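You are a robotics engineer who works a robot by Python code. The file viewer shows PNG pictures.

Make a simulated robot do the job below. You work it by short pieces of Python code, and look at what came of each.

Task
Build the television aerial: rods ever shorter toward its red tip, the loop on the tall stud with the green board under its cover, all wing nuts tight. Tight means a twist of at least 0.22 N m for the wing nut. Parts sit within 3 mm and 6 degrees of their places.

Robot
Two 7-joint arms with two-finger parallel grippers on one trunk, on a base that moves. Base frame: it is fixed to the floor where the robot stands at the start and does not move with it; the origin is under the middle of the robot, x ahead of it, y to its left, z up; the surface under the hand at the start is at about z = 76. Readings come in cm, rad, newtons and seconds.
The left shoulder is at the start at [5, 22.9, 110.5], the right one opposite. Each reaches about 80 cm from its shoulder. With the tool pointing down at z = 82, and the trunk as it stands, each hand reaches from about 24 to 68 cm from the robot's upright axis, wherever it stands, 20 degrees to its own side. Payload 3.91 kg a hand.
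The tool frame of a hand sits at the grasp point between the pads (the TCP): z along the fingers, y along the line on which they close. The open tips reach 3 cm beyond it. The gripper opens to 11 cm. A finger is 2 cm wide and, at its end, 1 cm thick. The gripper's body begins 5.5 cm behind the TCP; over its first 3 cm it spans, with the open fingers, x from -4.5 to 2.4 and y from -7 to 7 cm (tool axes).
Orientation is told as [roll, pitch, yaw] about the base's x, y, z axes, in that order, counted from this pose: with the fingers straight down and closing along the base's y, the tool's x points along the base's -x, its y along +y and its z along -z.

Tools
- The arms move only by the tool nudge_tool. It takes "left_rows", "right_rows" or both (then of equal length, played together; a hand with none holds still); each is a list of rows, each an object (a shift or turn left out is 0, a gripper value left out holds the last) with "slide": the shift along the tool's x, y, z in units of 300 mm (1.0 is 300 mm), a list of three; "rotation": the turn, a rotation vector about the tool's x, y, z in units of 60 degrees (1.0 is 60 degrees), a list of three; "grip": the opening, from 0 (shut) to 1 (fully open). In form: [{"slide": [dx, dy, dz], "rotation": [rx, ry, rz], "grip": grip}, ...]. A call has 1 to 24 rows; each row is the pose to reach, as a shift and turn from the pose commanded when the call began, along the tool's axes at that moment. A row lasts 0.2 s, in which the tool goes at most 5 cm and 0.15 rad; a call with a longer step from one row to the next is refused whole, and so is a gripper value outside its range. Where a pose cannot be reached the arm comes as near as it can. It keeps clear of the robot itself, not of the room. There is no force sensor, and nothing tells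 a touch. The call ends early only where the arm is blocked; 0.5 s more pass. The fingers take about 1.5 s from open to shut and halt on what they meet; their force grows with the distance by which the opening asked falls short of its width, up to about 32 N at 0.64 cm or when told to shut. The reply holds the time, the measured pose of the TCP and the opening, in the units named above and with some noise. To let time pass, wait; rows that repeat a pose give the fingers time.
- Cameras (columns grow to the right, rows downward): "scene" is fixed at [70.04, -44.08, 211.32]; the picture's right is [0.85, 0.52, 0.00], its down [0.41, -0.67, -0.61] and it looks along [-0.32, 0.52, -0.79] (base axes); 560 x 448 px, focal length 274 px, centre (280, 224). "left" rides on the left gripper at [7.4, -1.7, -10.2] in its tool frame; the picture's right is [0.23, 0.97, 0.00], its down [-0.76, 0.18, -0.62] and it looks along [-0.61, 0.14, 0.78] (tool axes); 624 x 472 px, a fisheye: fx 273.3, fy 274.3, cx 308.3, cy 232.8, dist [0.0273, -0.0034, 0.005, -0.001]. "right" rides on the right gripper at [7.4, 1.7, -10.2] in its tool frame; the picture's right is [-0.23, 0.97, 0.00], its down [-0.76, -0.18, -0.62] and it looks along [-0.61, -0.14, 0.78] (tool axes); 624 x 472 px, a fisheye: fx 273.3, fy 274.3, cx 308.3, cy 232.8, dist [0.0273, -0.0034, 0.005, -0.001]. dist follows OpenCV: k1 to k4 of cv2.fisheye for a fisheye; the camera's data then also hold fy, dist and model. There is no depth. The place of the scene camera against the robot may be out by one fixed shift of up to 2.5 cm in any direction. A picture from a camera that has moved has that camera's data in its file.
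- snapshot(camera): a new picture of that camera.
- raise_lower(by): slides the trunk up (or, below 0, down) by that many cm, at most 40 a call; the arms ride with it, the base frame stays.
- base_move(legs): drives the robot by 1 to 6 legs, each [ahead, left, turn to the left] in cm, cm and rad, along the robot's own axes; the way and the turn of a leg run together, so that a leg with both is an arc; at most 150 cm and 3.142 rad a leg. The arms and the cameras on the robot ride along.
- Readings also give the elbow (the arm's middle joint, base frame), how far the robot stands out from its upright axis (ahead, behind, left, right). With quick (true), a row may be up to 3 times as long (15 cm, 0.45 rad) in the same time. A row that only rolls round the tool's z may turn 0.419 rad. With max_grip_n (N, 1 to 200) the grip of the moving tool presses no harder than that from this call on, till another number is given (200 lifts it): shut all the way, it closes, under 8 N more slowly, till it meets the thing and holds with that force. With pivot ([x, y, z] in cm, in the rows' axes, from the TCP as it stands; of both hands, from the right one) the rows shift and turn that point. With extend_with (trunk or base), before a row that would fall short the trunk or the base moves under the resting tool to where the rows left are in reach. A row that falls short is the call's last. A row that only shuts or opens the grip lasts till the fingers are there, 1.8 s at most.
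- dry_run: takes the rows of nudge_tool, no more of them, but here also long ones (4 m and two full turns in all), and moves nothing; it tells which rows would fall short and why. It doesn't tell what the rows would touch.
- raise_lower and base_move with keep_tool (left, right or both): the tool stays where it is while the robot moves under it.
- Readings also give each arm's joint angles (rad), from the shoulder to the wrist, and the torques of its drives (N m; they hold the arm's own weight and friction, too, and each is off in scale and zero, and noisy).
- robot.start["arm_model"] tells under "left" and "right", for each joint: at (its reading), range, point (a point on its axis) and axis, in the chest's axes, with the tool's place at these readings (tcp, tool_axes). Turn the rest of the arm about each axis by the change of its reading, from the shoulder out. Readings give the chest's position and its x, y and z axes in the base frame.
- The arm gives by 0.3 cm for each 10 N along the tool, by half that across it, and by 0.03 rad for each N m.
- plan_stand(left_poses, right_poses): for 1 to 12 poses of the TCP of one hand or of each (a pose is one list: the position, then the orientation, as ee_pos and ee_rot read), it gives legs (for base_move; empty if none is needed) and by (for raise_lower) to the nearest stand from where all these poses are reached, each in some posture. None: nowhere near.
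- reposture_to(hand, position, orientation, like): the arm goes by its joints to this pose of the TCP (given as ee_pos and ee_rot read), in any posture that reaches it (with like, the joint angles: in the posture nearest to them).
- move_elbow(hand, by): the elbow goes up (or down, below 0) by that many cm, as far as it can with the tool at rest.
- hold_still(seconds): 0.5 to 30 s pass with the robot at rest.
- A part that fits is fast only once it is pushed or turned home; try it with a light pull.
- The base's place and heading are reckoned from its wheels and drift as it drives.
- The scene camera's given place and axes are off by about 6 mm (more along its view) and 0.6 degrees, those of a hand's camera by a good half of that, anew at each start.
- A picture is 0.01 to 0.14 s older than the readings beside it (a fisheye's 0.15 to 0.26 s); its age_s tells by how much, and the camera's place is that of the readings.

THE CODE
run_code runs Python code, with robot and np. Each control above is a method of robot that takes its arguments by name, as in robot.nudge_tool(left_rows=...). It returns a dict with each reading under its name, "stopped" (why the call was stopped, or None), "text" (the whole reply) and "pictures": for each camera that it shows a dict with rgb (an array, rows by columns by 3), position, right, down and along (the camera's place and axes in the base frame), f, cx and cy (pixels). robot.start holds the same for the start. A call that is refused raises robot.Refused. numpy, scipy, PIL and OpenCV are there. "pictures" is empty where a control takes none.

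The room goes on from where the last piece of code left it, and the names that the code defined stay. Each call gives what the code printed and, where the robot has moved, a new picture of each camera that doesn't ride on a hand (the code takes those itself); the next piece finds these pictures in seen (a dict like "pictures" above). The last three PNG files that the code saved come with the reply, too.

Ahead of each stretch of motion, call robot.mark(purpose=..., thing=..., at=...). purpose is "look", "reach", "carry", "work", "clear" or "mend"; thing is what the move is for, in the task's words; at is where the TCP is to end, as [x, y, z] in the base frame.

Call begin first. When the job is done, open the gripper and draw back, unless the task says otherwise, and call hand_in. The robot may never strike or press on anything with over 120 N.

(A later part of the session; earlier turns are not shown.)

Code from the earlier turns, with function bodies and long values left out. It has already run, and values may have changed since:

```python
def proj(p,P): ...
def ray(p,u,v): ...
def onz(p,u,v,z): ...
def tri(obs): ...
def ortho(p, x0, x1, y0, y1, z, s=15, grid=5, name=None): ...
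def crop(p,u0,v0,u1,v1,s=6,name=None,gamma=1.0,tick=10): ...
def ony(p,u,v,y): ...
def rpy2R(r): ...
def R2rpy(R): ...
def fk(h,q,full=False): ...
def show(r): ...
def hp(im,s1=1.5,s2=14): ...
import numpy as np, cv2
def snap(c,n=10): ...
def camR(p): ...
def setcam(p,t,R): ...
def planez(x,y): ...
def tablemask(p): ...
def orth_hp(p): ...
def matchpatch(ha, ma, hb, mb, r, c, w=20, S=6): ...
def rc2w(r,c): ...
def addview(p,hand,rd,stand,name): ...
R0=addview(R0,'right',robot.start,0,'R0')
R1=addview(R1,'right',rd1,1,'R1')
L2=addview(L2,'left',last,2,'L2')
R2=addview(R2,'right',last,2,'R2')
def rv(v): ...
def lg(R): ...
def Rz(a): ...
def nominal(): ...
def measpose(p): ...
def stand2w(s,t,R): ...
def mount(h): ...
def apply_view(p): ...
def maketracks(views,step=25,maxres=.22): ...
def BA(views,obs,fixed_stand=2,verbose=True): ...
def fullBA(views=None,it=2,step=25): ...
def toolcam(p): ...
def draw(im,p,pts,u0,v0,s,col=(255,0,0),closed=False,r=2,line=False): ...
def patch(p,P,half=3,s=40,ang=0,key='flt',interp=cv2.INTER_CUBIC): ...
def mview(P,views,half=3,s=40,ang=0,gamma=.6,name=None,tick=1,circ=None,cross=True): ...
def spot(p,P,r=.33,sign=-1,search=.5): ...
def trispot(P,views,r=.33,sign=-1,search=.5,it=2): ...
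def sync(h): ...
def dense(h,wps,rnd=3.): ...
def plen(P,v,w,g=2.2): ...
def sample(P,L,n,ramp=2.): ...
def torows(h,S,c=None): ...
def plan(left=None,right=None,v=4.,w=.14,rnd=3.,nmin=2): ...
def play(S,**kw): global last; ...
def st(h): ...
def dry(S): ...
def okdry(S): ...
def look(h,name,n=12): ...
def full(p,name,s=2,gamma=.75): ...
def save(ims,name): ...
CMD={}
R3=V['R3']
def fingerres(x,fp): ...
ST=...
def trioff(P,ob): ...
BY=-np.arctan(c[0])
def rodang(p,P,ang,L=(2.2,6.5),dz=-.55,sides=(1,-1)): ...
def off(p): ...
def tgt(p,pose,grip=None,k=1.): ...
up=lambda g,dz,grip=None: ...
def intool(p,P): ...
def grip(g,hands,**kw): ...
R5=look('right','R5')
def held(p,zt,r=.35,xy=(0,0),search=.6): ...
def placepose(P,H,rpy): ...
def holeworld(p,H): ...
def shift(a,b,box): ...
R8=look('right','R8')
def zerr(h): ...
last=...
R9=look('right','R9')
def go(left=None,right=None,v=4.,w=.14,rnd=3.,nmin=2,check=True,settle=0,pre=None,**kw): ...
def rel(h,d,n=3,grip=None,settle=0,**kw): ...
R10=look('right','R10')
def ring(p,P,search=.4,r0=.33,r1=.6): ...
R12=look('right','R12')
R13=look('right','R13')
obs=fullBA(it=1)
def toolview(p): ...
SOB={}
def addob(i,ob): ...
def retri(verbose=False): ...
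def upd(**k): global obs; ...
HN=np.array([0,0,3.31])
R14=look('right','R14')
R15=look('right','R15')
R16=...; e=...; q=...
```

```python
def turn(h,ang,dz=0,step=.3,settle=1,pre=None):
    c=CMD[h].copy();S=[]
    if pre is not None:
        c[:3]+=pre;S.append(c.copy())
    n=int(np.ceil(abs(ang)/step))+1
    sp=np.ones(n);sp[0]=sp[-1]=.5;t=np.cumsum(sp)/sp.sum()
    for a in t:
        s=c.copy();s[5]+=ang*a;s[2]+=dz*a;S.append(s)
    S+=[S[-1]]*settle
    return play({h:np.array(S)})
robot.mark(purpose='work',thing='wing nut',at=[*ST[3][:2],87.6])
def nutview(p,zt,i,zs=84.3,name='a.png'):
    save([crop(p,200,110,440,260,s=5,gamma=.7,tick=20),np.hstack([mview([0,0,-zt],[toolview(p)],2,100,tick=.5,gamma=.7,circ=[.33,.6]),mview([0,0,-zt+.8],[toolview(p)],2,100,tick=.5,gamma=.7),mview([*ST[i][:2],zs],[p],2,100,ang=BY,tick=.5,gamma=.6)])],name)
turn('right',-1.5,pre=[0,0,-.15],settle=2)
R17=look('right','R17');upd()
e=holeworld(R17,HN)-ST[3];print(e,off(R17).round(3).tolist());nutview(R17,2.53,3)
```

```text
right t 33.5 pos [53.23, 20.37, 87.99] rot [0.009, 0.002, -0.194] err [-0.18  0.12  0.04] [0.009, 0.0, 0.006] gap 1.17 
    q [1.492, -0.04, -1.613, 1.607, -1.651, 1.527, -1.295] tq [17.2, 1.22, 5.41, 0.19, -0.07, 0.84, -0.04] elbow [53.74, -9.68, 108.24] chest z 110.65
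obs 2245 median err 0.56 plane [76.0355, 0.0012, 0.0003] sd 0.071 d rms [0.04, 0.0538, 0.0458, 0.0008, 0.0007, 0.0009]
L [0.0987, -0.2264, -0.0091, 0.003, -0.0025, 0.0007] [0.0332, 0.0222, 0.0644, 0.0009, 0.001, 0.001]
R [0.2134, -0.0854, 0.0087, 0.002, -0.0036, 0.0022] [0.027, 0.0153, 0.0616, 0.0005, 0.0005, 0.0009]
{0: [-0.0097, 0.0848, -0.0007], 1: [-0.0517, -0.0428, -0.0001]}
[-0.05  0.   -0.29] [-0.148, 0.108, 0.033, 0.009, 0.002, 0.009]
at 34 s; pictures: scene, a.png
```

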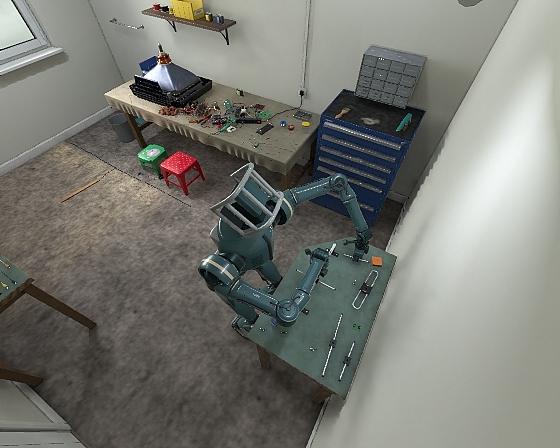

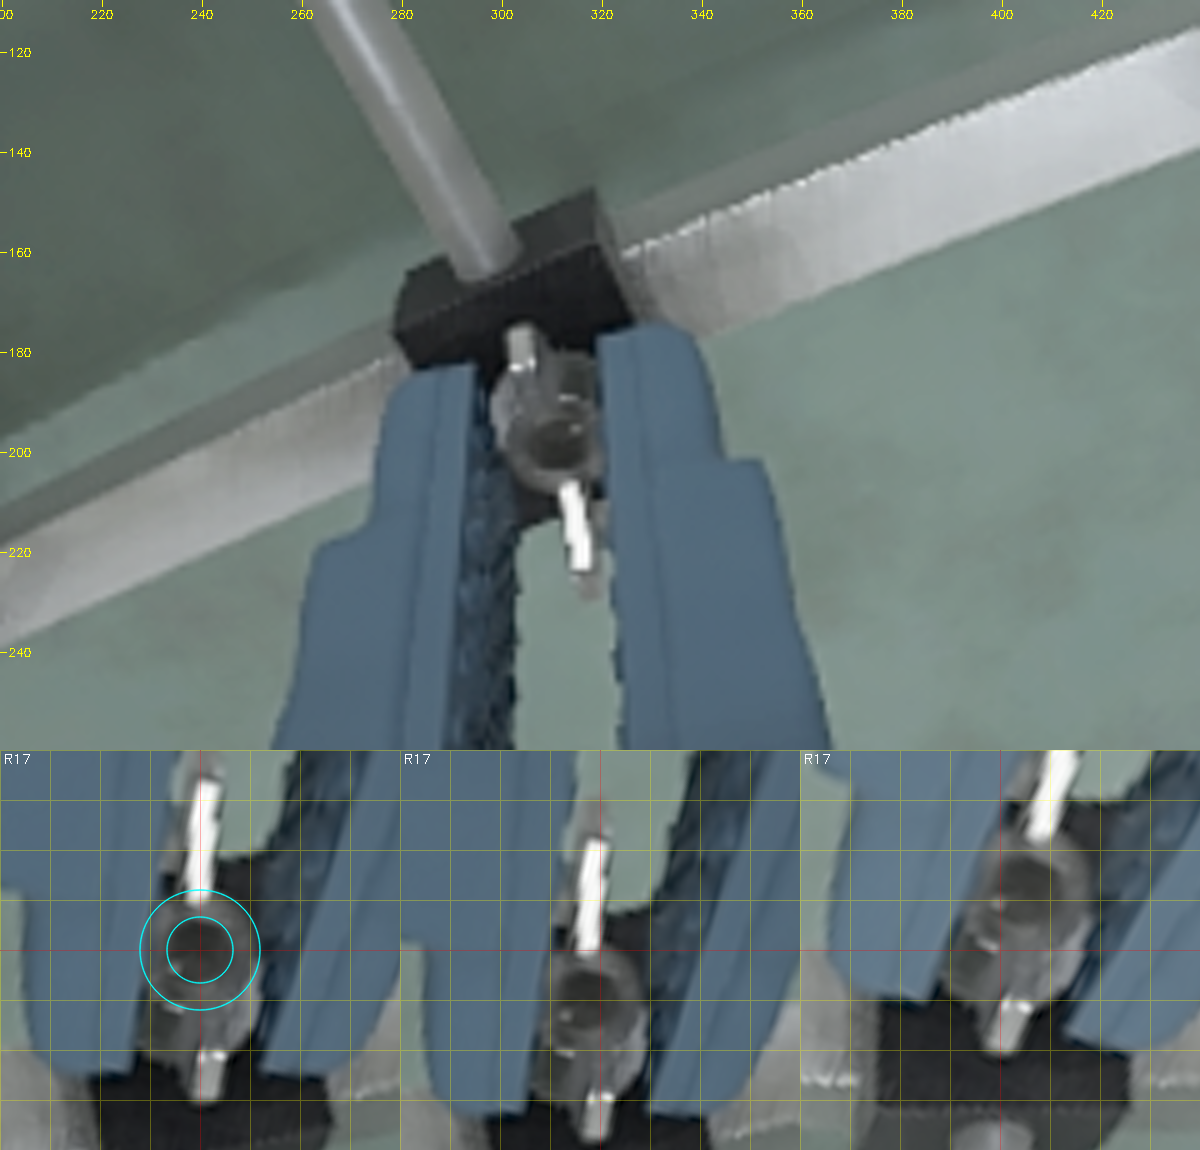

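```python
def yawerr(h):
    return lg(rpy2R(last[h+'_ee_rot'])@rpy2R(CMD[h][3:6]).T)[2]
for k in range(4):
    turn('right',-1.0,settle=0,pre=[0,.04,0] if k==0 else None,step=.34)
    if abs(last['right_joint torques'][6]+.1)>.25 or yawerr('right')>.02 or last['right_finger_gap']>1.3: break
last=robot.hold_still(seconds=.5);st('right')
R18=look('right','R18');upd()
e=holeworld(R18,HN)-ST[3];print(e,off(R18).round(3).tolist());nutview(R18,2.53,3)
```

```text
right t 35.1 pos [53.27, 20.4, 88.0] rot [0.006, 0.007, -1.198] err [-0.14  0.11  0.05] [0.009, -0.003, 0.002] gap 1.17 
    q [1.473, -0.04, -1.593, 1.604, -1.672, 1.546, -0.295] tq [17.29, 1.5, 5.31, 0.54, -0.13, 0.95, 0.0] elbow [53.66, -9.89, 107.51] chest z 110.65
right t 36.2 pos [53.42, 20.42, 88.07] rot [-0.002, 0.006, -2.193] err [0.01 0.13 0.12] [0.006, -0.002, 0.007] gap 1.17 
    q [1.449, -0.04, -1.569, 1.602, -1.695, 1.573, 0.696] tq [15.89, 1.35, 5.91, 1.08, 0.24, 1.21, 0.03] elbow [53.79, -9.92, 106.92] chest z 110.65
right t 37.4 pos [53.4, 20.4, 88.05] rot [-0.008, 0.003, 3.091] err [-0.01  0.11  0.1 ] [0.008, -0.003, 0.008] gap 1.18 
    q [1.415, -0.04, -1.539, 1.604, -1.728, 1.606, 1.689] tq [15.61, 0.86, 6.06, 1.42, 0.38, 0.65, -0.04] elbow [53.4, -9.66, 105.79] chest z 110.65
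right t 38.5 pos [53.36, 20.35, 88.05] rot [-0.005, -0.005, 2.087] err [-0.05  0.06  0.1 ] [0.007, -0.002, 0.004] gap 1.18 
    q [1.374, -0.04, -1.497, 1.606, -1.766, 1.649, 2.686] tq [15.13, 0.09, 5.8, 1.43, 0.45, 0.85, -0.02] elbow [53.41, -9.89, 104.95] chest z 110.66
right t 39.0 pos [53.37, 20.35, 88.05] rot [-0.005, -0.005, 2.085] err [-0.04  0.06  0.1 ] [0.007, -0.002, 0.002] gap 1.18 
    q [1.374, -0.04, -1.497, 1.604, -1.766, 1.649, 2.686] tq [15.65, 0.29, 5.49, 1.73, 0.39, 0.78, -0.02] elbow [53.41, -9.89, 104.95] chest z 110.65
obs 2362 median err 0.59 plane [76.0418, 0.0012, -0.0001] sd 0.067 d rms [0.0393, 0.0569, 0.0496, 0.0008, 0.0007, 0.0009]
L [0.105, -0.2311, -0.0187, 0.0028, -0.0026, 0.0007] [0.0312, 0.0218, 0.0626, 0.0009, 0.001, 0.001]
R [0.2243, -0.0805, 0.0079, 0.002, -0.0038, 0.0024] [0.0235, 0.0143, 0.0592, 0.0004, 0.0004, 0.0009]
{0: [-0.0133, 0.0897, -0.0007], 1: [-0.0506, -0.0359, -0.0003]}
[ 0.   -0.04 -0.31] [-0.104, 0.04, 0.019, -0.005, -0.005, 0.003]
at 39 s; pictures: scene, a.png
```

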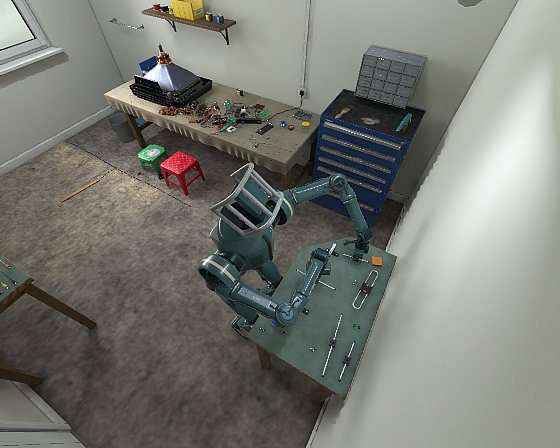

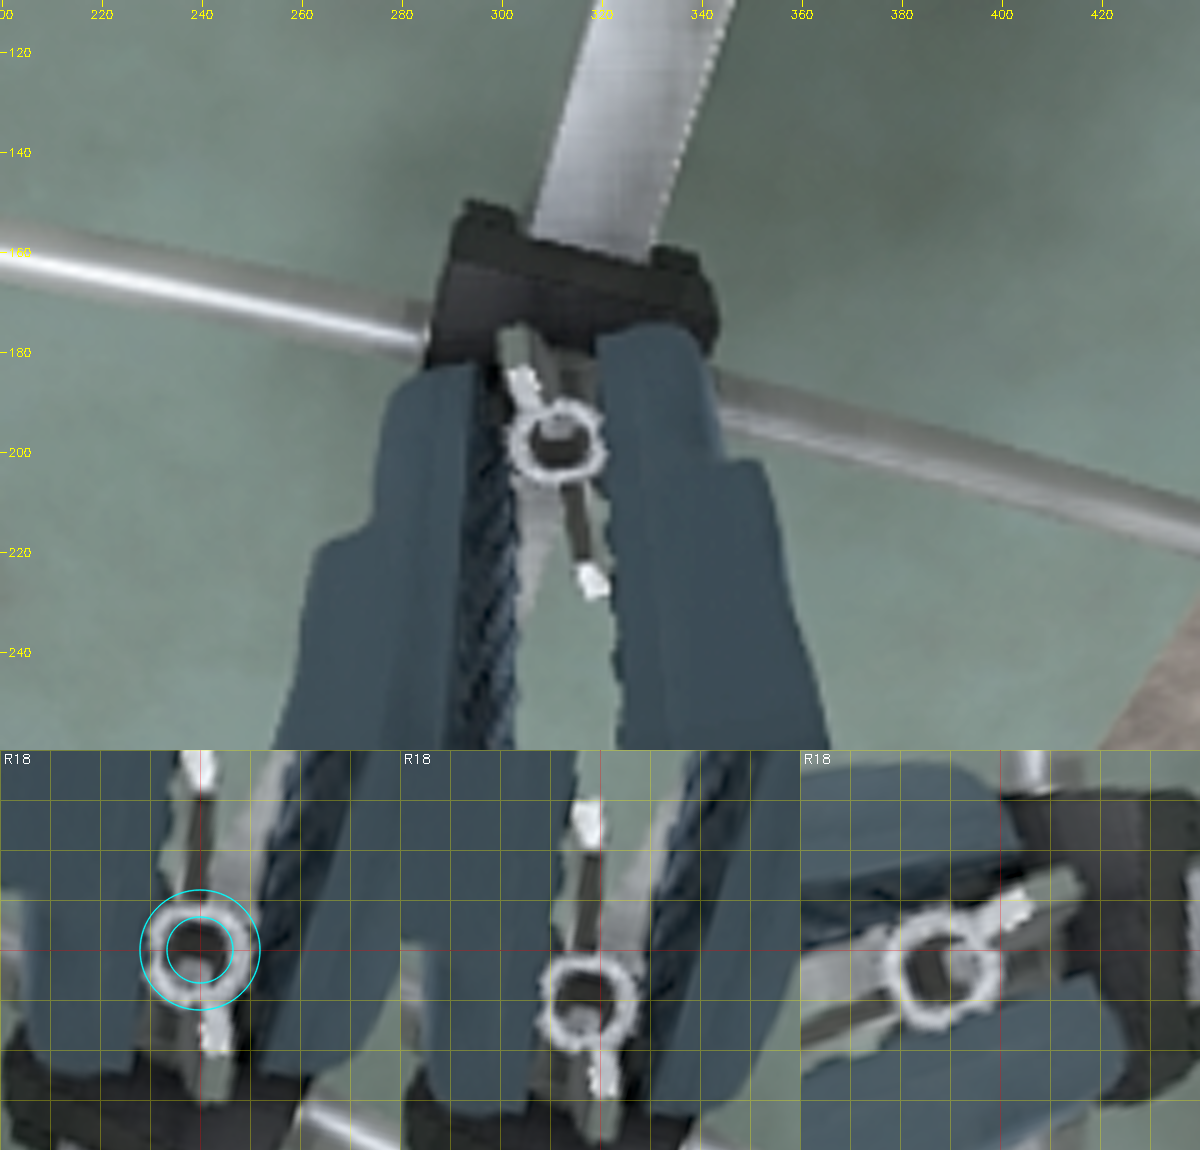

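```python
for p in(R15,R16,R17,R18): print(p['name'],np.round(holeworld(p,HN)-ST[3],3).tolist(),p['d'].round(3))
rel('right',[0,0,.4],2,settle=2)
R19=look('right','R19');upd()
for p in(R18,R19): print(p['name'],np.round(holeworld(p,HN)-ST[3],3).tolist(),off(p).round(3).tolist())
nutview(R19,2.53,3)
```

```text
R15 [0.057, -0.05, 0.179] [ 0.05 -0.02 -0.02 -0.   -0.   -0.  ]
R16 [-0.019, -0.047, -0.255] [-0.01  0.02  0.   -0.   -0.   -0.  ]
R17 [-0.051, -0.001, -0.283] [ 0.02 -0.08  0.07  0.    0.    0.  ]
R18 [0.002, -0.037, -0.306] [-0.03 -0.07 -0.08  0.   -0.    0.  ]
right t 39.8 pos [53.38, 20.36, 88.06] rot [0.001, -0.004, 2.084] err [-0.03  0.07 -0.29] [0.003, 0.003, 0.001] gap 1.18 
    q [1.374, -0.042, -1.497, 1.6, -1.761, 1.653, 2.684] tq [19.76, -0.07, 8.51, 1.79, 0.13, 0.75, -0.1] elbow [53.41, -9.89, 104.95] chest z 110.64
obs 2493 median err 0.61 plane [76.0289, 0.0012, -0.0005] sd 0.066 d rms [0.0411, 0.0562, 0.0498, 0.0008, 0.0007, 0.0009]
L [0.0977, -0.2292, -0.0116, 0.0028, -0.0026, 0.0008] [0.0301, 0.0215, 0.0616, 0.0009, 0.001, 0.001]
R [0.2132, -0.0738, 0.0173, 0.0023, -0.0039, 0.0024] [0.0215, 0.0138, 0.0579, 0.0004, 0.0004, 0.0009]
{0: [-0.0149, 0.0957, -0.0007], 1: [-0.0478, -0.0284, -0.0004]}
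R18 [0.008, -0.046, -0.294] [-0.085, 0.036, 0.021, -0.005, -0.005, 0.003]
R19 [0.013, -0.037, -0.279] [-0.065, 0.058, -0.364, 0.001, -0.004, 0.002]
at 40 s; pictures: scene, a.png
```

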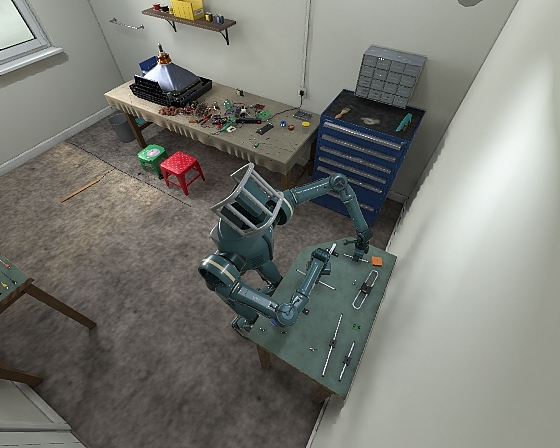

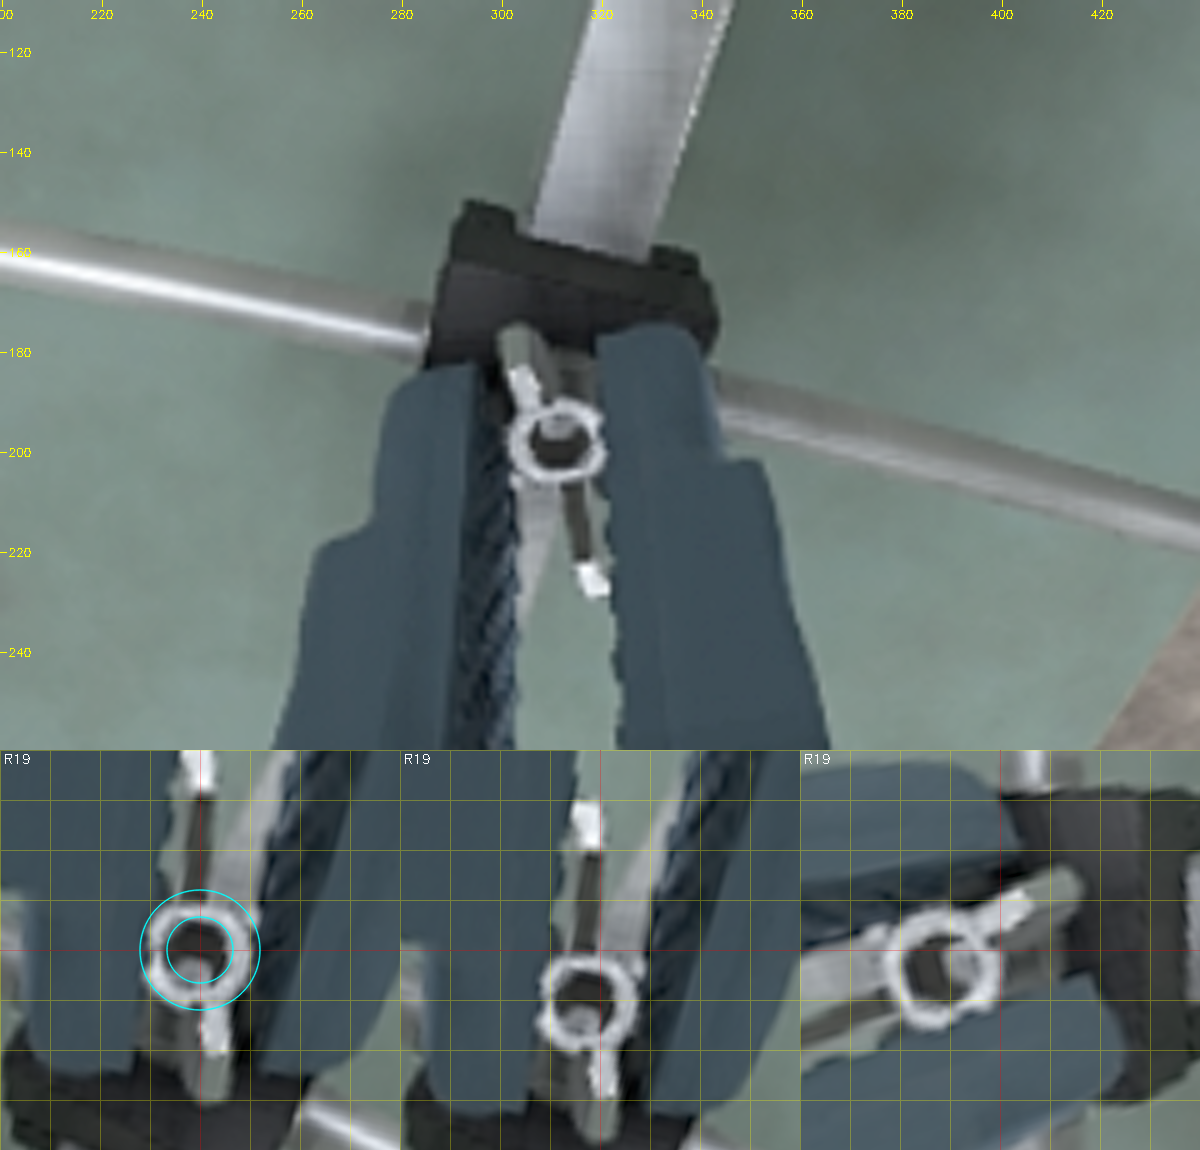

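```python
def q7(h): return last[h+'_joint angles'][6]
for a in(-.2,-.28,-.33): 
    s=CMD['right'].copy();s[5]+=a;print(a,robot.dry_run(right_rows=torows('right',[s]))['text'])
turn('right',-.25,pre=[0,0,-.22],settle=0)
grip(3.9,['right'])
back=q7('right')+2.92;print(back)
turn('right',back,step=.41,settle=2)
R20=look('right','R20');upd()
print(np.round(holeworld(R20,HN)-ST[3],3).tolist(),off(R20).round(3).tolist());nutview(R20,2.53,3)
```

```text
-0.2 every row is in reach
-0.28 every row is in reach
-0.33 every row is in reach
right t 40.8 pos [53.35, 20.37, 88.06] rot [0.0, -0.001, 1.836] err [-0.06  0.08 -0.07] [0.001, 0.0, 0.003] gap 1.17 
    q [1.363, -0.047, -1.489, 1.6, -1.777, 1.669, 2.934] tq [18.85, -0.08, 7.26, 1.5, 0.07, 0.64, -0.04] elbow [52.88, -9.57, 104.56] chest z 110.65
right t 41.5 pos [53.35, 20.27, 88.13] rot [0.0, 0.001, 1.836] err [-0.06 -0.02 -0.  ] [-0.001, -0.0, 0.003] gap 3.87 
    q [1.365, -0.045, -1.485, 1.6, -1.773, 1.67, 2.934] tq [17.74, -1.29, 7.15, 1.51, 0.16, 0.05, -0.13] elbow [53.07, -9.76, 104.69] chest z 110.65
5.854
right t 45.2 pos [53.32, 20.36, 88.04] rot [-0.001, -0.003, 1.406] err [-0.09  0.07 -0.09] [0.003, -0.001, 0.002] gap 3.87 
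    q [1.536, -0.047, -1.653, 1.599, -1.607, 1.489, -2.897] tq [17.31, 0.49, 7.57, 0.8, 0.19, 0.07, -0.05] elbow [53.54, -9.45, 109.61] chest z 110.65
obs 2601 median err 0.61 plane [76.0309, 0.0011, -0.0005] sd 0.065 d rms [0.0418, 0.0558, 0.0503, 0.0008, 0.0007, 0.001]
L [0.1018, -0.2325, -0.0159, 0.0027, -0.0026, 0.0007] [0.0298, 0.0214, 0.0613, 0.0009, 0.001, 0.001]
R [0.2188, -0.0741, 0.0185, 0.0023, -0.0039, 0.0025] [0.0209, 0.0136, 0.0577, 0.0004, 0.0004, 0.0009]
{0: [-0.0196, 0.0934, -0.0005], 1: [-0.0516, -0.0318, -0.0003]}
[0.068, 0.004, -0.25] [-0.027, 0.101, -0.117, -0.001, -0.002, -0.0]
at 45 s; pictures: scene, a.png
```

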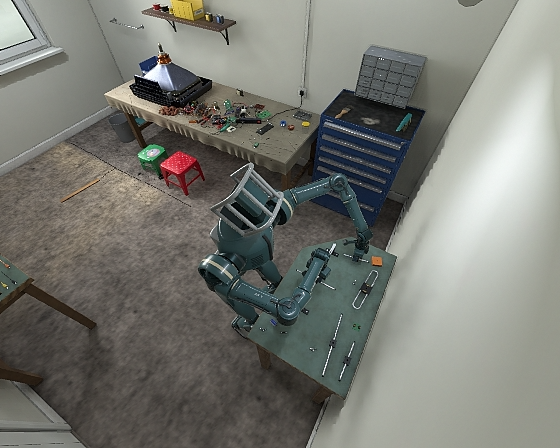

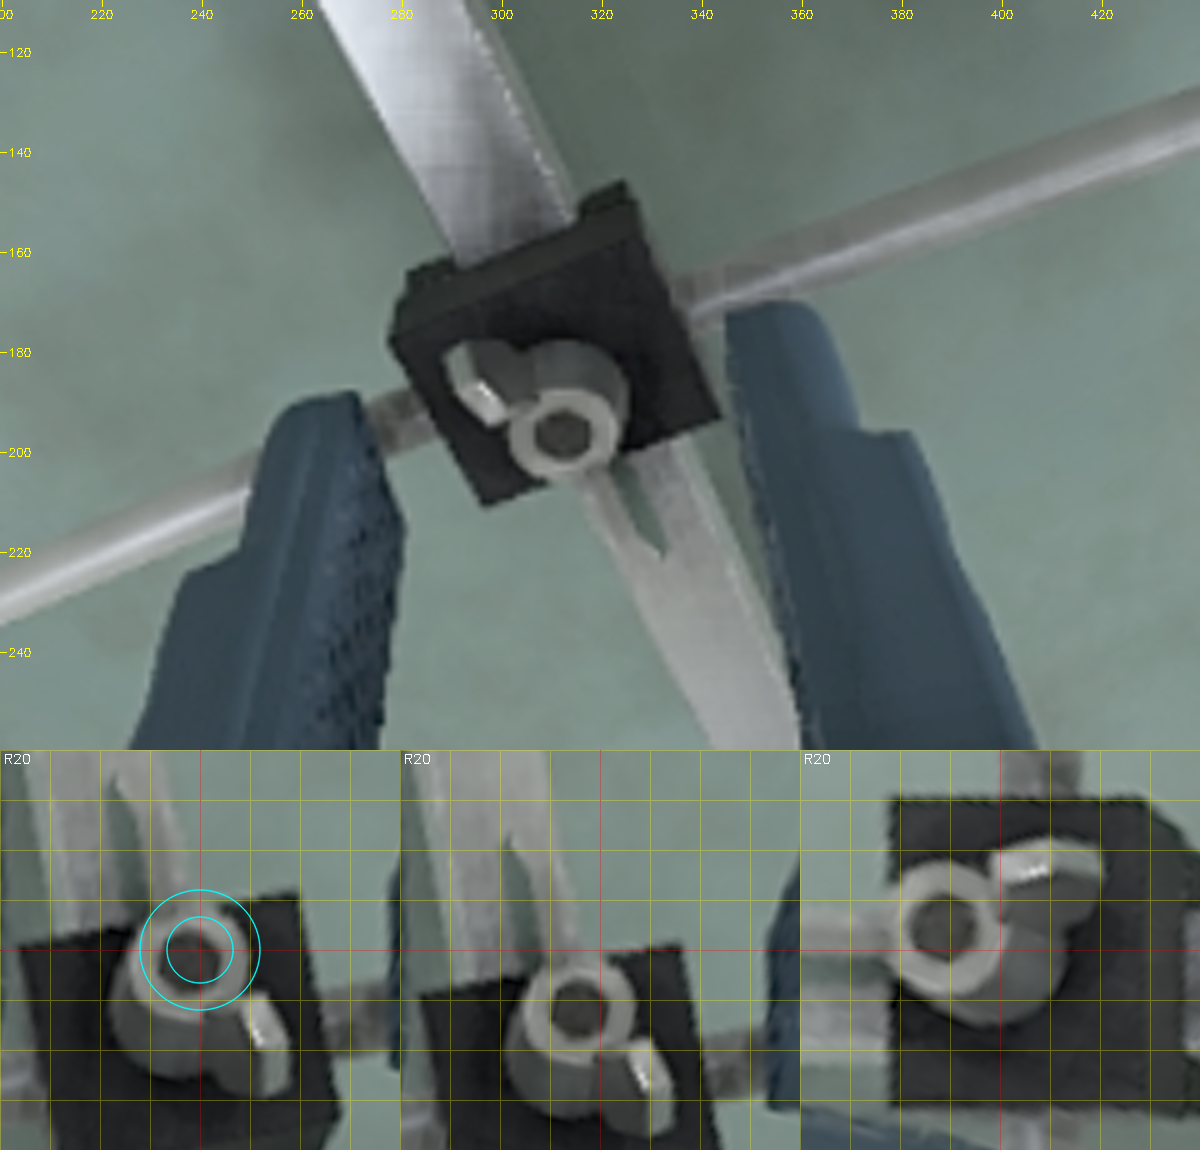

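```python
def nutz(p,i,z=85.4,search=.35):
    P,sc=ring(p,[*ST[i][:2],z],search=search);d=P-p['position'];o=p['position'][:2]-ST[i][:2]
    t=-(o@d[:2])/(d[:2]@d[:2]);X=p['position']+t*d
    return round(X[2],3),np.round(X[:2]-ST[i][:2],3).tolist(),round(float(sc))
for p in(R16,R17,R18,R19,R20): print(p['name'],nutz(p,3),ring(toolview(p),[0,0,-2.53],search=.25),p['T'])
save([mview([*ST[3][:2],85.4],[R16,R17,R18,R20],1,150,tick=.2,gamma=.6,circ=[.33,.6]),mview([0,0,-2.53],[toolview(p) for p in (R12,R16,R17,R18)],1,150,tick=.2,gamma=.6,circ=[.33,.6]),mview([*ST[3][:2],84.3],[R13,R17,R18,R20],2,75,ang=BY,tick=.5,gamma=.6)],'a.png')
```

```text
R16 (np.float64(85.334), [-0.017, 0.009], 161) (array([-0.02,  0.04, -2.53]), np.float32(158.10403)) [53.28 20.32 88.03]
R17 (np.float64(85.31), [-0.019, -0.046], 133) (array([-0.04, -0.  , -2.53]), np.float32(134.26396)) [53.26 20.36 88.  ]
R18 (np.float64(85.238), [-0.03, -0.009], 221) (array([-0.07,  0.04, -2.53]), np.float32(217.9125)) [53.32 20.33 87.98]
R19 (np.float64(85.252), [-0.018, -0.006], 220) (array([-0.08,  0.04, -2.53]), np.float32(215.15833)) [53.34 20.35 87.99]
R20 (np.float64(85.262), [-0.018, 0.007], 268) (array([-0.14,  0.11, -2.53]), np.float32(267.65448)) [53.38 20.39 88.02]
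at 45 s; pictures: a.png
```

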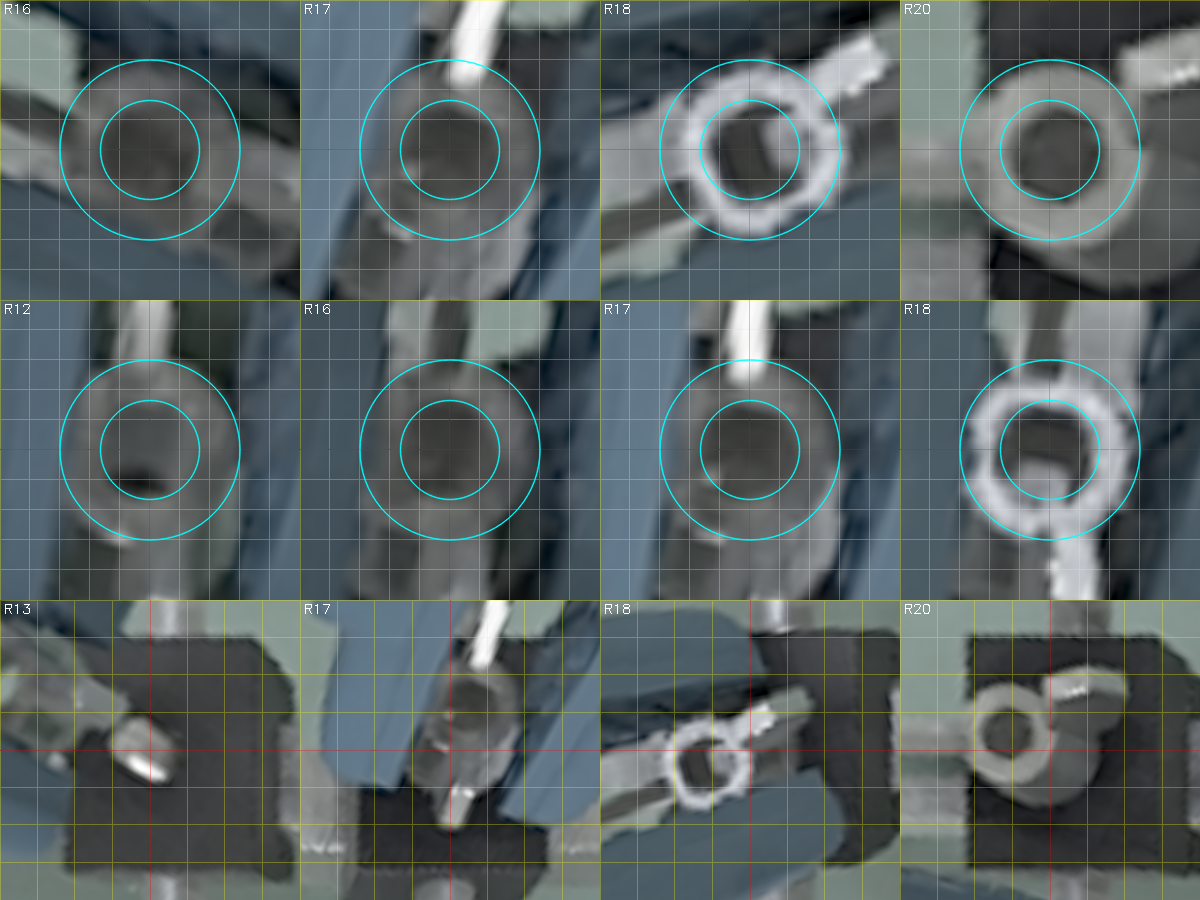

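```python
def tq7(h): return last[h+'_joint torques'][6]
rel('right',[-.05,0,-.27],1,grip=3.2)
grip(0,['right'])
R21=look('right','R21');nutview(R21,2.5,3,name='b.png')
g0=last['right_finger_gap']
for k in range(6):
    turn('right',-min(.98,2.93-q7('right')),settle=0,step=.34)
    if abs(tq7('right')+.05)>.25 or yawerr('right')>.02 or last['right_finger_gap']>g0+.1: break
last=robot.hold_still(seconds=.5);st('right')
R22=look('right','R22');upd()
print(nutz(R22,3),off(R22).round(3).tolist());nutview(R22,2.5,3)
```

```text
right t 45.9 pos [53.3, 20.31, 87.9] rot [-0.001, -0.003, 1.405] err [-0.06  0.02  0.04] [0.003, -0.001, 0.001] gap 3.17 
    q [1.534, -0.045, -1.656, 1.602, -1.611, 1.485, -2.894] tq [16.88, 0.53, 7.33, 0.78, 0.15, 0.03, -0.09] elbow [53.54, -9.55, 109.32] chest z 110.65
right t 46.7 pos [53.32, 20.31, 87.9] rot [0.001, -0.003, 1.406] err [-0.04  0.02  0.04] [0.003, 0.0, 0.002] gap 1.2 
    q [1.532, -0.045, -1.656, 1.6, -1.611, 1.485, -2.896] tq [16.73, 0.01, 7.3, 0.74, 0.25, 0.09, -0.11] elbow [53.54, -9.55, 109.32] chest z 110.65
right t 47.9 pos [53.26, 20.34, 87.88] rot [0.003, -0.001, 0.421] err [-0.1   0.05  0.02] [0.003, 0.0, -0.003] gap 1.2 
    q [1.52, -0.044, -1.634, 1.604, -1.625, 1.508, -1.909] tq [16.61, 0.82, 7.56, 0.97, 0.06, 0.02, -0.03] elbow [53.83, -9.56, 108.62] chest z 110.33
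right t 49.0 pos [53.29, 20.36, 87.76] rot [0.004, 0.002, -0.556] err [-0.07  0.07 -0.1 ] [0.004, -0.0, -0.0] gap 1.2 
    q [1.506, -0.044, -1.621, 1.604, -1.637, 1.52, -0.934] tq [18.14, 0.77, 6.6, 0.21, 0.05, 0.6, -0.01] elbow [53.52, -9.42, 108.32] chest z 110.34
right t 50.2 pos [53.34, 20.39, 87.75] rot [0.004, 0.006, -1.534] err [-0.02  0.1  -0.11] [0.006, -0.004, 0.002] gap 1.2 
    q [1.475, -0.042, -1.592, 1.604, -1.67, 1.548, 0.04] tq [17.34, 1.15, 6.65, 0.63, -0.1, 0.64, -0.01] elbow [53.77, -9.83, 107.47] chest z 110.36
right t 51.3 pos [53.4, 20.33, 87.81] rot [-0.001, 0.012, -2.518] err [ 0.04  0.04 -0.05] [0.008, -0.009, -0.002] gap 1.19 
    q [1.452, -0.04, -1.571, 1.609, -1.698, 1.571, 1.026] tq [16.35, 0.53, 6.48, 1.64, 0.54, 1.09, -0.02] elbow [53.53, -9.87, 106.74] chest z 110.36
right t 52.4 pos [53.42, 20.28, 87.8] rot [-0.006, 0.002, 2.788] err [ 0.06 -0.01 -0.06] [0.005, -0.004, 0.001] gap 1.19 
    q [1.421, -0.04, -1.541, 1.606, -1.724, 1.606, 1.997] tq [17.64, 0.93, 7.7, 1.59, 0.3, 0.88, -0.01] elbow [53.51, -9.77, 105.75] chest z 110.36
right t 53.5 pos [53.26, 20.41, 87.81] rot [-0.006, 0.0, 1.853] err [-0.1   0.12 -0.05] [0.002, -0.006, -0.001] gap 1.19 
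    q [1.358, -0.045, -1.489, 1.604, -1.785, 1.665, 2.918] tq [17.08, -0.31, 7.94, 2.68, 0.31, 0.53, 0.0] elbow [53.13, -9.93, 104.34] chest z 110.52
right t 54.0 pos [53.26, 20.41, 87.81] rot [-0.006, -0.002, 1.853] err [-0.1   0.12 -0.05] [0.004, -0.005, -0.001] gap 1.19 
    q [1.358, -0.045, -1.489, 1.604, -1.787, 1.665, 2.92] tq [17.5, -0.26, 7.52, 2.54, 0.35, 0.37, -0.09] elbow [53.13, -9.93, 104.34] chest z 110.52
obs 2830 median err 0.61 plane [76.038, 0.0009, -0.0005] sd 0.064 d rms [0.04, 0.0559, 0.0527, 0.0008, 0.0007, 0.001]
L [0.1057, -0.2371, -0.0246, 0.0025, -0.0026, 0.0006] [0.0291, 0.0213, 0.0608, 0.0009, 0.001, 0.001]
R [0.2102, -0.0719, 0.0157, 0.0021, -0.0037, 0.0024] [0.0196, 0.0133, 0.057, 0.0003, 0.0004, 0.0009]
{0: [-0.0164, 0.089, -0.0004], 1: [-0.0475, -0.0341, -0.0003]}
(np.float64(85.094), [-0.033, -0.002], 180) [-0.058, 0.045, -0.114, -0.006, -0.001, -0.001]
at 54 s; pictures: scene, b.png, a.png
```

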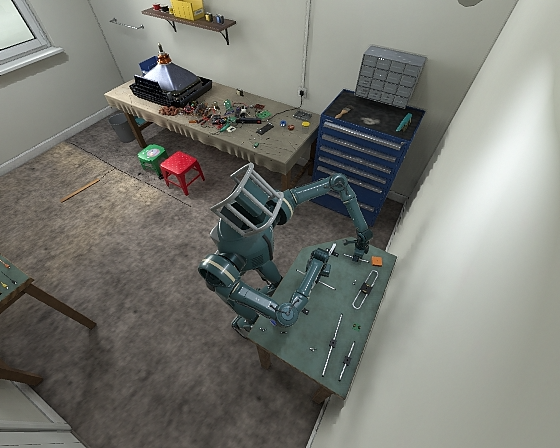

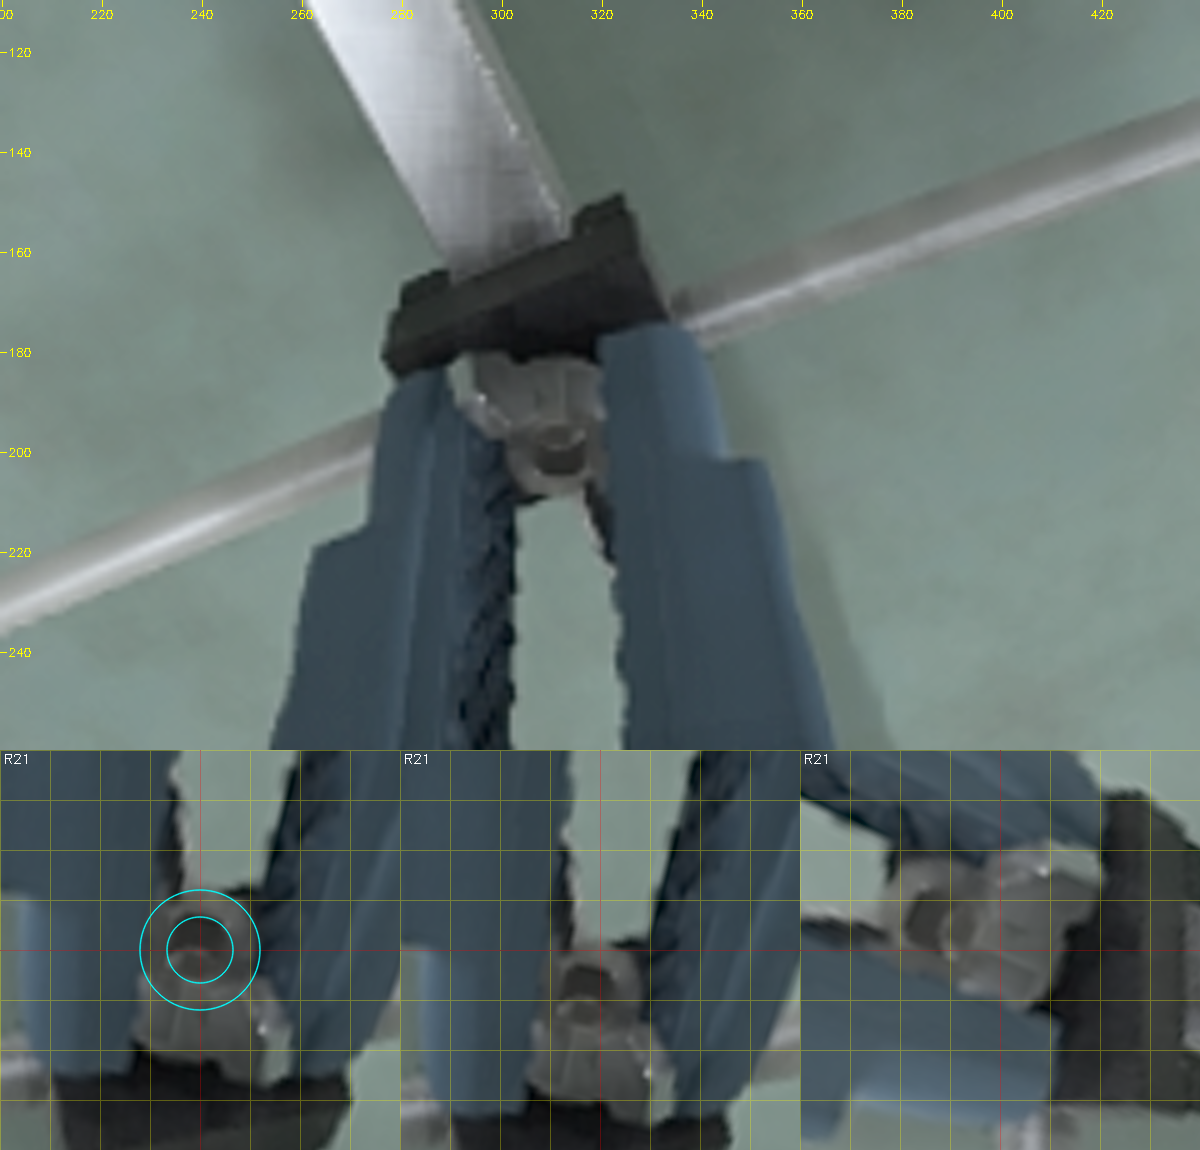

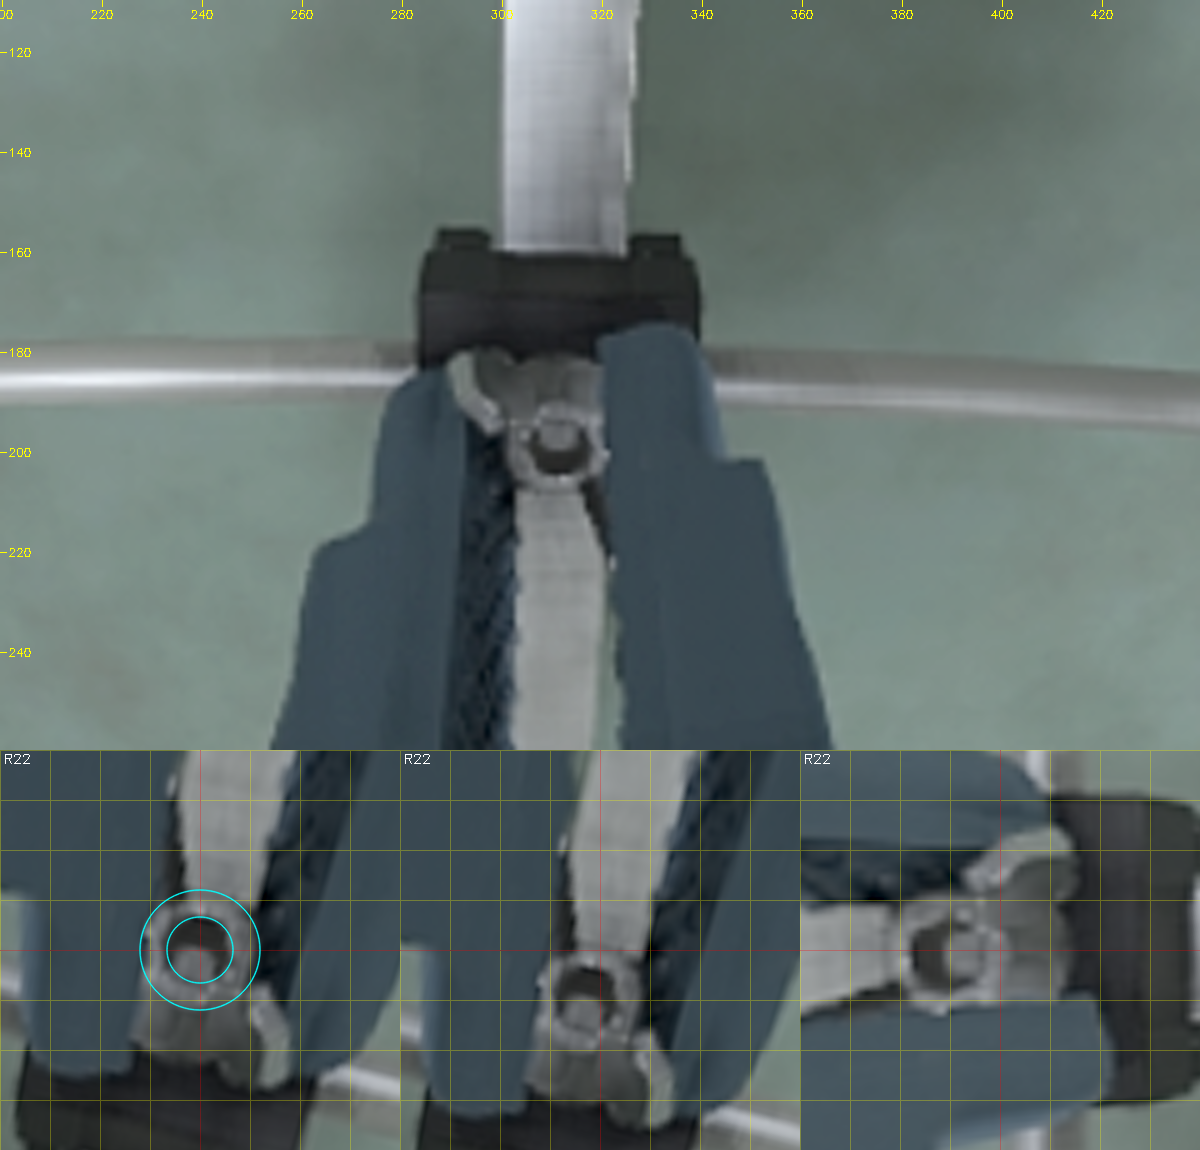

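```python
def regrip(h,dz=-.1,back=None,d=(0,0)):
    grip(3.9,[h])
    sg=1 if h=='right' else -1
    if back is None: back=sg*q7(h)+2.95
    turn(h,back,step=.415,settle=0,pre=None)
    c=CMD[h].copy();c[2]+=dz;c[:2]+=d;c[6]=3.0;e=c.copy();e[6]=0
    play({h:np.array([c,e])})
regrip('right',dz=-.08)
R23=look('right','R23');nutview(R23,2.5,3,name='b.png')
g0=last['right_finger_gap']
for k in range(8):
    turn('right',-min(.74,2.93-q7('right')),settle=0,step=.38)
    if abs(tq7('right')+.05)>.2 or yawerr('right')>.018 or last['right_finger_gap']>g0+.1: break
last=robot.hold_still(seconds=.5);st('right')
R24=look('right','R24');upd()
print(nutz(R24,3,85.1),off(R24).round(3).tolist());nutview(R24,2.5,3)
```

```text
right t 54.7 pos [53.33, 20.26, 87.83] rot [-0.005, -0.004, 1.851] err [-0.03 -0.03 -0.03] [0.005, -0.004, -0.003] gap 3.89 
    q [1.358, -0.044, -1.487, 1.609, -1.785, 1.667, 2.923] tq [17.28, -1.18, 7.16, 1.69, 0.15, -0.04, -0.16] elbow [53.13, -9.93, 104.34] chest z 110.52
right t 58.3 pos [53.44, 20.3, 87.77] rot [-0.004, 0.0, 1.448] err [ 0.08  0.01 -0.09] [-0.0, -0.004, 0.004] gap 3.89 
    q [1.538, -0.045, -1.658, 1.602, -1.611, 1.485, -2.939] tq [17.72, -0.28, 7.11, 0.63, 0.12, 0.06, -0.02] elbow [53.48, -9.57, 109.55] chest z 110.52
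right t 59.3 pos [53.36, 20.41, 87.74] rot [-0.004, -0.001, 1.441] err [ 0.    0.12 -0.04] [0.0, -0.004, -0.003] gap 1.2 
    q [1.536, -0.049, -1.66, 1.6, -1.611, 1.485, -2.929] tq [16.83, 0.32, 7.7, 0.57, 0.2, 0.06, -0.1] elbow [53.81, -9.49, 109.51] chest z 110.51
right t 60.3 pos [53.35, 20.42, 87.73] rot [-0.002, 0.001, 0.705] err [-0.01  0.13 -0.05] [-0.002, -0.001, 0.001] gap 1.19 
    q [1.504, -0.047, -1.634, 1.597, -1.641, 1.515, -2.197] tq [17.02, 1.71, 7.02, 0.87, 0.02, 0.39, -0.01] elbow [53.69, -9.74, 108.38] chest z 110.8
right t 61.3 pos [53.34, 20.43, 87.72] rot [0.001, -0.001, -0.035] err [-0.02  0.14 -0.06] [0.001, -0.001, 0.001] gap 1.19 
    q [1.491, -0.044, -1.621, 1.6, -1.653, 1.524, -1.457] tq [16.16, 1.29, 6.66, 1.57, 0.32, 0.71, 0.0] elbow [53.69, -9.69, 108.05] chest z 110.8
right t 62.4 pos [53.35, 20.43, 87.71] rot [0.004, 0.005, -0.776] err [-0.01  0.14 -0.07] [0.006, 0.001, -0.0] gap 1.19 
    q [1.475, -0.04, -1.606, 1.602, -1.669, 1.534, -0.717] tq [18.3, 1.44, 6.39, 0.59, 0.2, 1.12, -0.01] elbow [53.75, -9.7, 107.96] chest z 110.8
right t 63.3 pos [53.37, 20.44, 87.71] rot [0.0, 0.006, -1.515] err [ 0.01  0.15 -0.07] [0.006, 0.0, 0.001] gap 1.21 
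    q [1.457, -0.04, -1.59, 1.602, -1.684, 1.552, 0.019] tq [17.23, 1.35, 6.16, 0.93, 0.18, 1.31, -0.01] elbow [53.74, -9.71, 107.72] chest z 110.8
right t 64.3 pos [53.38, 20.44, 87.7] rot [-0.002, 0.007, -2.258] err [ 0.02  0.15 -0.08] [0.007, -0.003, -0.002] gap 1.21 
    q [1.438, -0.042, -1.571, 1.6, -1.707, 1.574, 0.757] tq [15.48, 1.21, 6.36, 1.04, 0.41, 0.71, -0.02] elbow [53.7, -9.61, 106.52] chest z 110.81
right t 65.3 pos [53.39, 20.42, 87.69] rot [-0.008, 0.0, -2.994] err [ 0.03  0.13 -0.09] [0.008, 0.001, 0.002] gap 1.21 
    q [1.412, -0.04, -1.546, 1.602, -1.73, 1.599, 1.492] tq [16.72, 0.41, 7.16, 0.97, 0.3, 0.8, -0.01] elbow [53.56, -9.53, 105.92] chest z 110.8
right t 66.3 pos [53.33, 20.41, 87.78] rot [-0.007, -0.004, 2.551] err [-0.03  0.12 -0.  ] [0.008, -0.001, 0.004] gap 1.21 
    q [1.382, -0.042, -1.518, 1.602, -1.761, 1.63, 2.225] tq [16.84, 1.09, 7.51, 1.24, -0.07, 0.42, 0.0] elbow [53.32, -9.72, 104.75] chest z 110.8
right t 67.3 pos [53.31, 20.4, 87.78] rot [-0.005, -0.005, 1.846] err [-0.05  0.11 -0.  ] [0.006, -0.003, 0.004] gap 1.2 
    q [1.346, -0.044, -1.484, 1.604, -1.796, 1.667, 2.925] tq [16.31, 0.69, 6.77, 2.25, 0.3, 0.73, -0.03] elbow [53.1, -9.61, 104.16] chest z 110.8
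right t 67.8 pos [53.31, 20.39, 87.78] rot [-0.005, -0.005, 1.846] err [-0.05  0.1  -0.  ] [0.006, -0.003, 0.004] gap 1.2 
    q [1.346, -0.044, -1.484, 1.606, -1.796, 1.667, 2.925] tq [16.55, 0.38, 6.69, 2.09, 0.37, 0.75, -0.08] elbow [53.1, -9.61, 104.16] chest z 110.8
obs 3044 median err 0.6 plane [76.0472, 0.0009, -0.0006] sd 0.064 d rms [0.0403, 0.0557, 0.0524, 0.0008, 0.0006, 0.001]
L [0.1125, -0.2389, -0.0341, 0.0024, -0.0026, 0.0007] [0.0287, 0.0213, 0.0605, 0.0008, 0.001, 0.001]
R [0.219, -0.0748, 0.0066, 0.0021, -0.0038, 0.0025] [0.0188, 0.013, 0.0566, 0.0003, 0.0003, 0.0009]
{0: [-0.0181, 0.0913, -0.0004], 1: [-0.0455, -0.0326, -0.0003]}
(np.float64(85.025), [-0.041, -0.002], 185) [-0.066, 0.083, -0.084, -0.006, -0.005, 0.002]
at 68 s; pictures: scene, b.png, a.png
```

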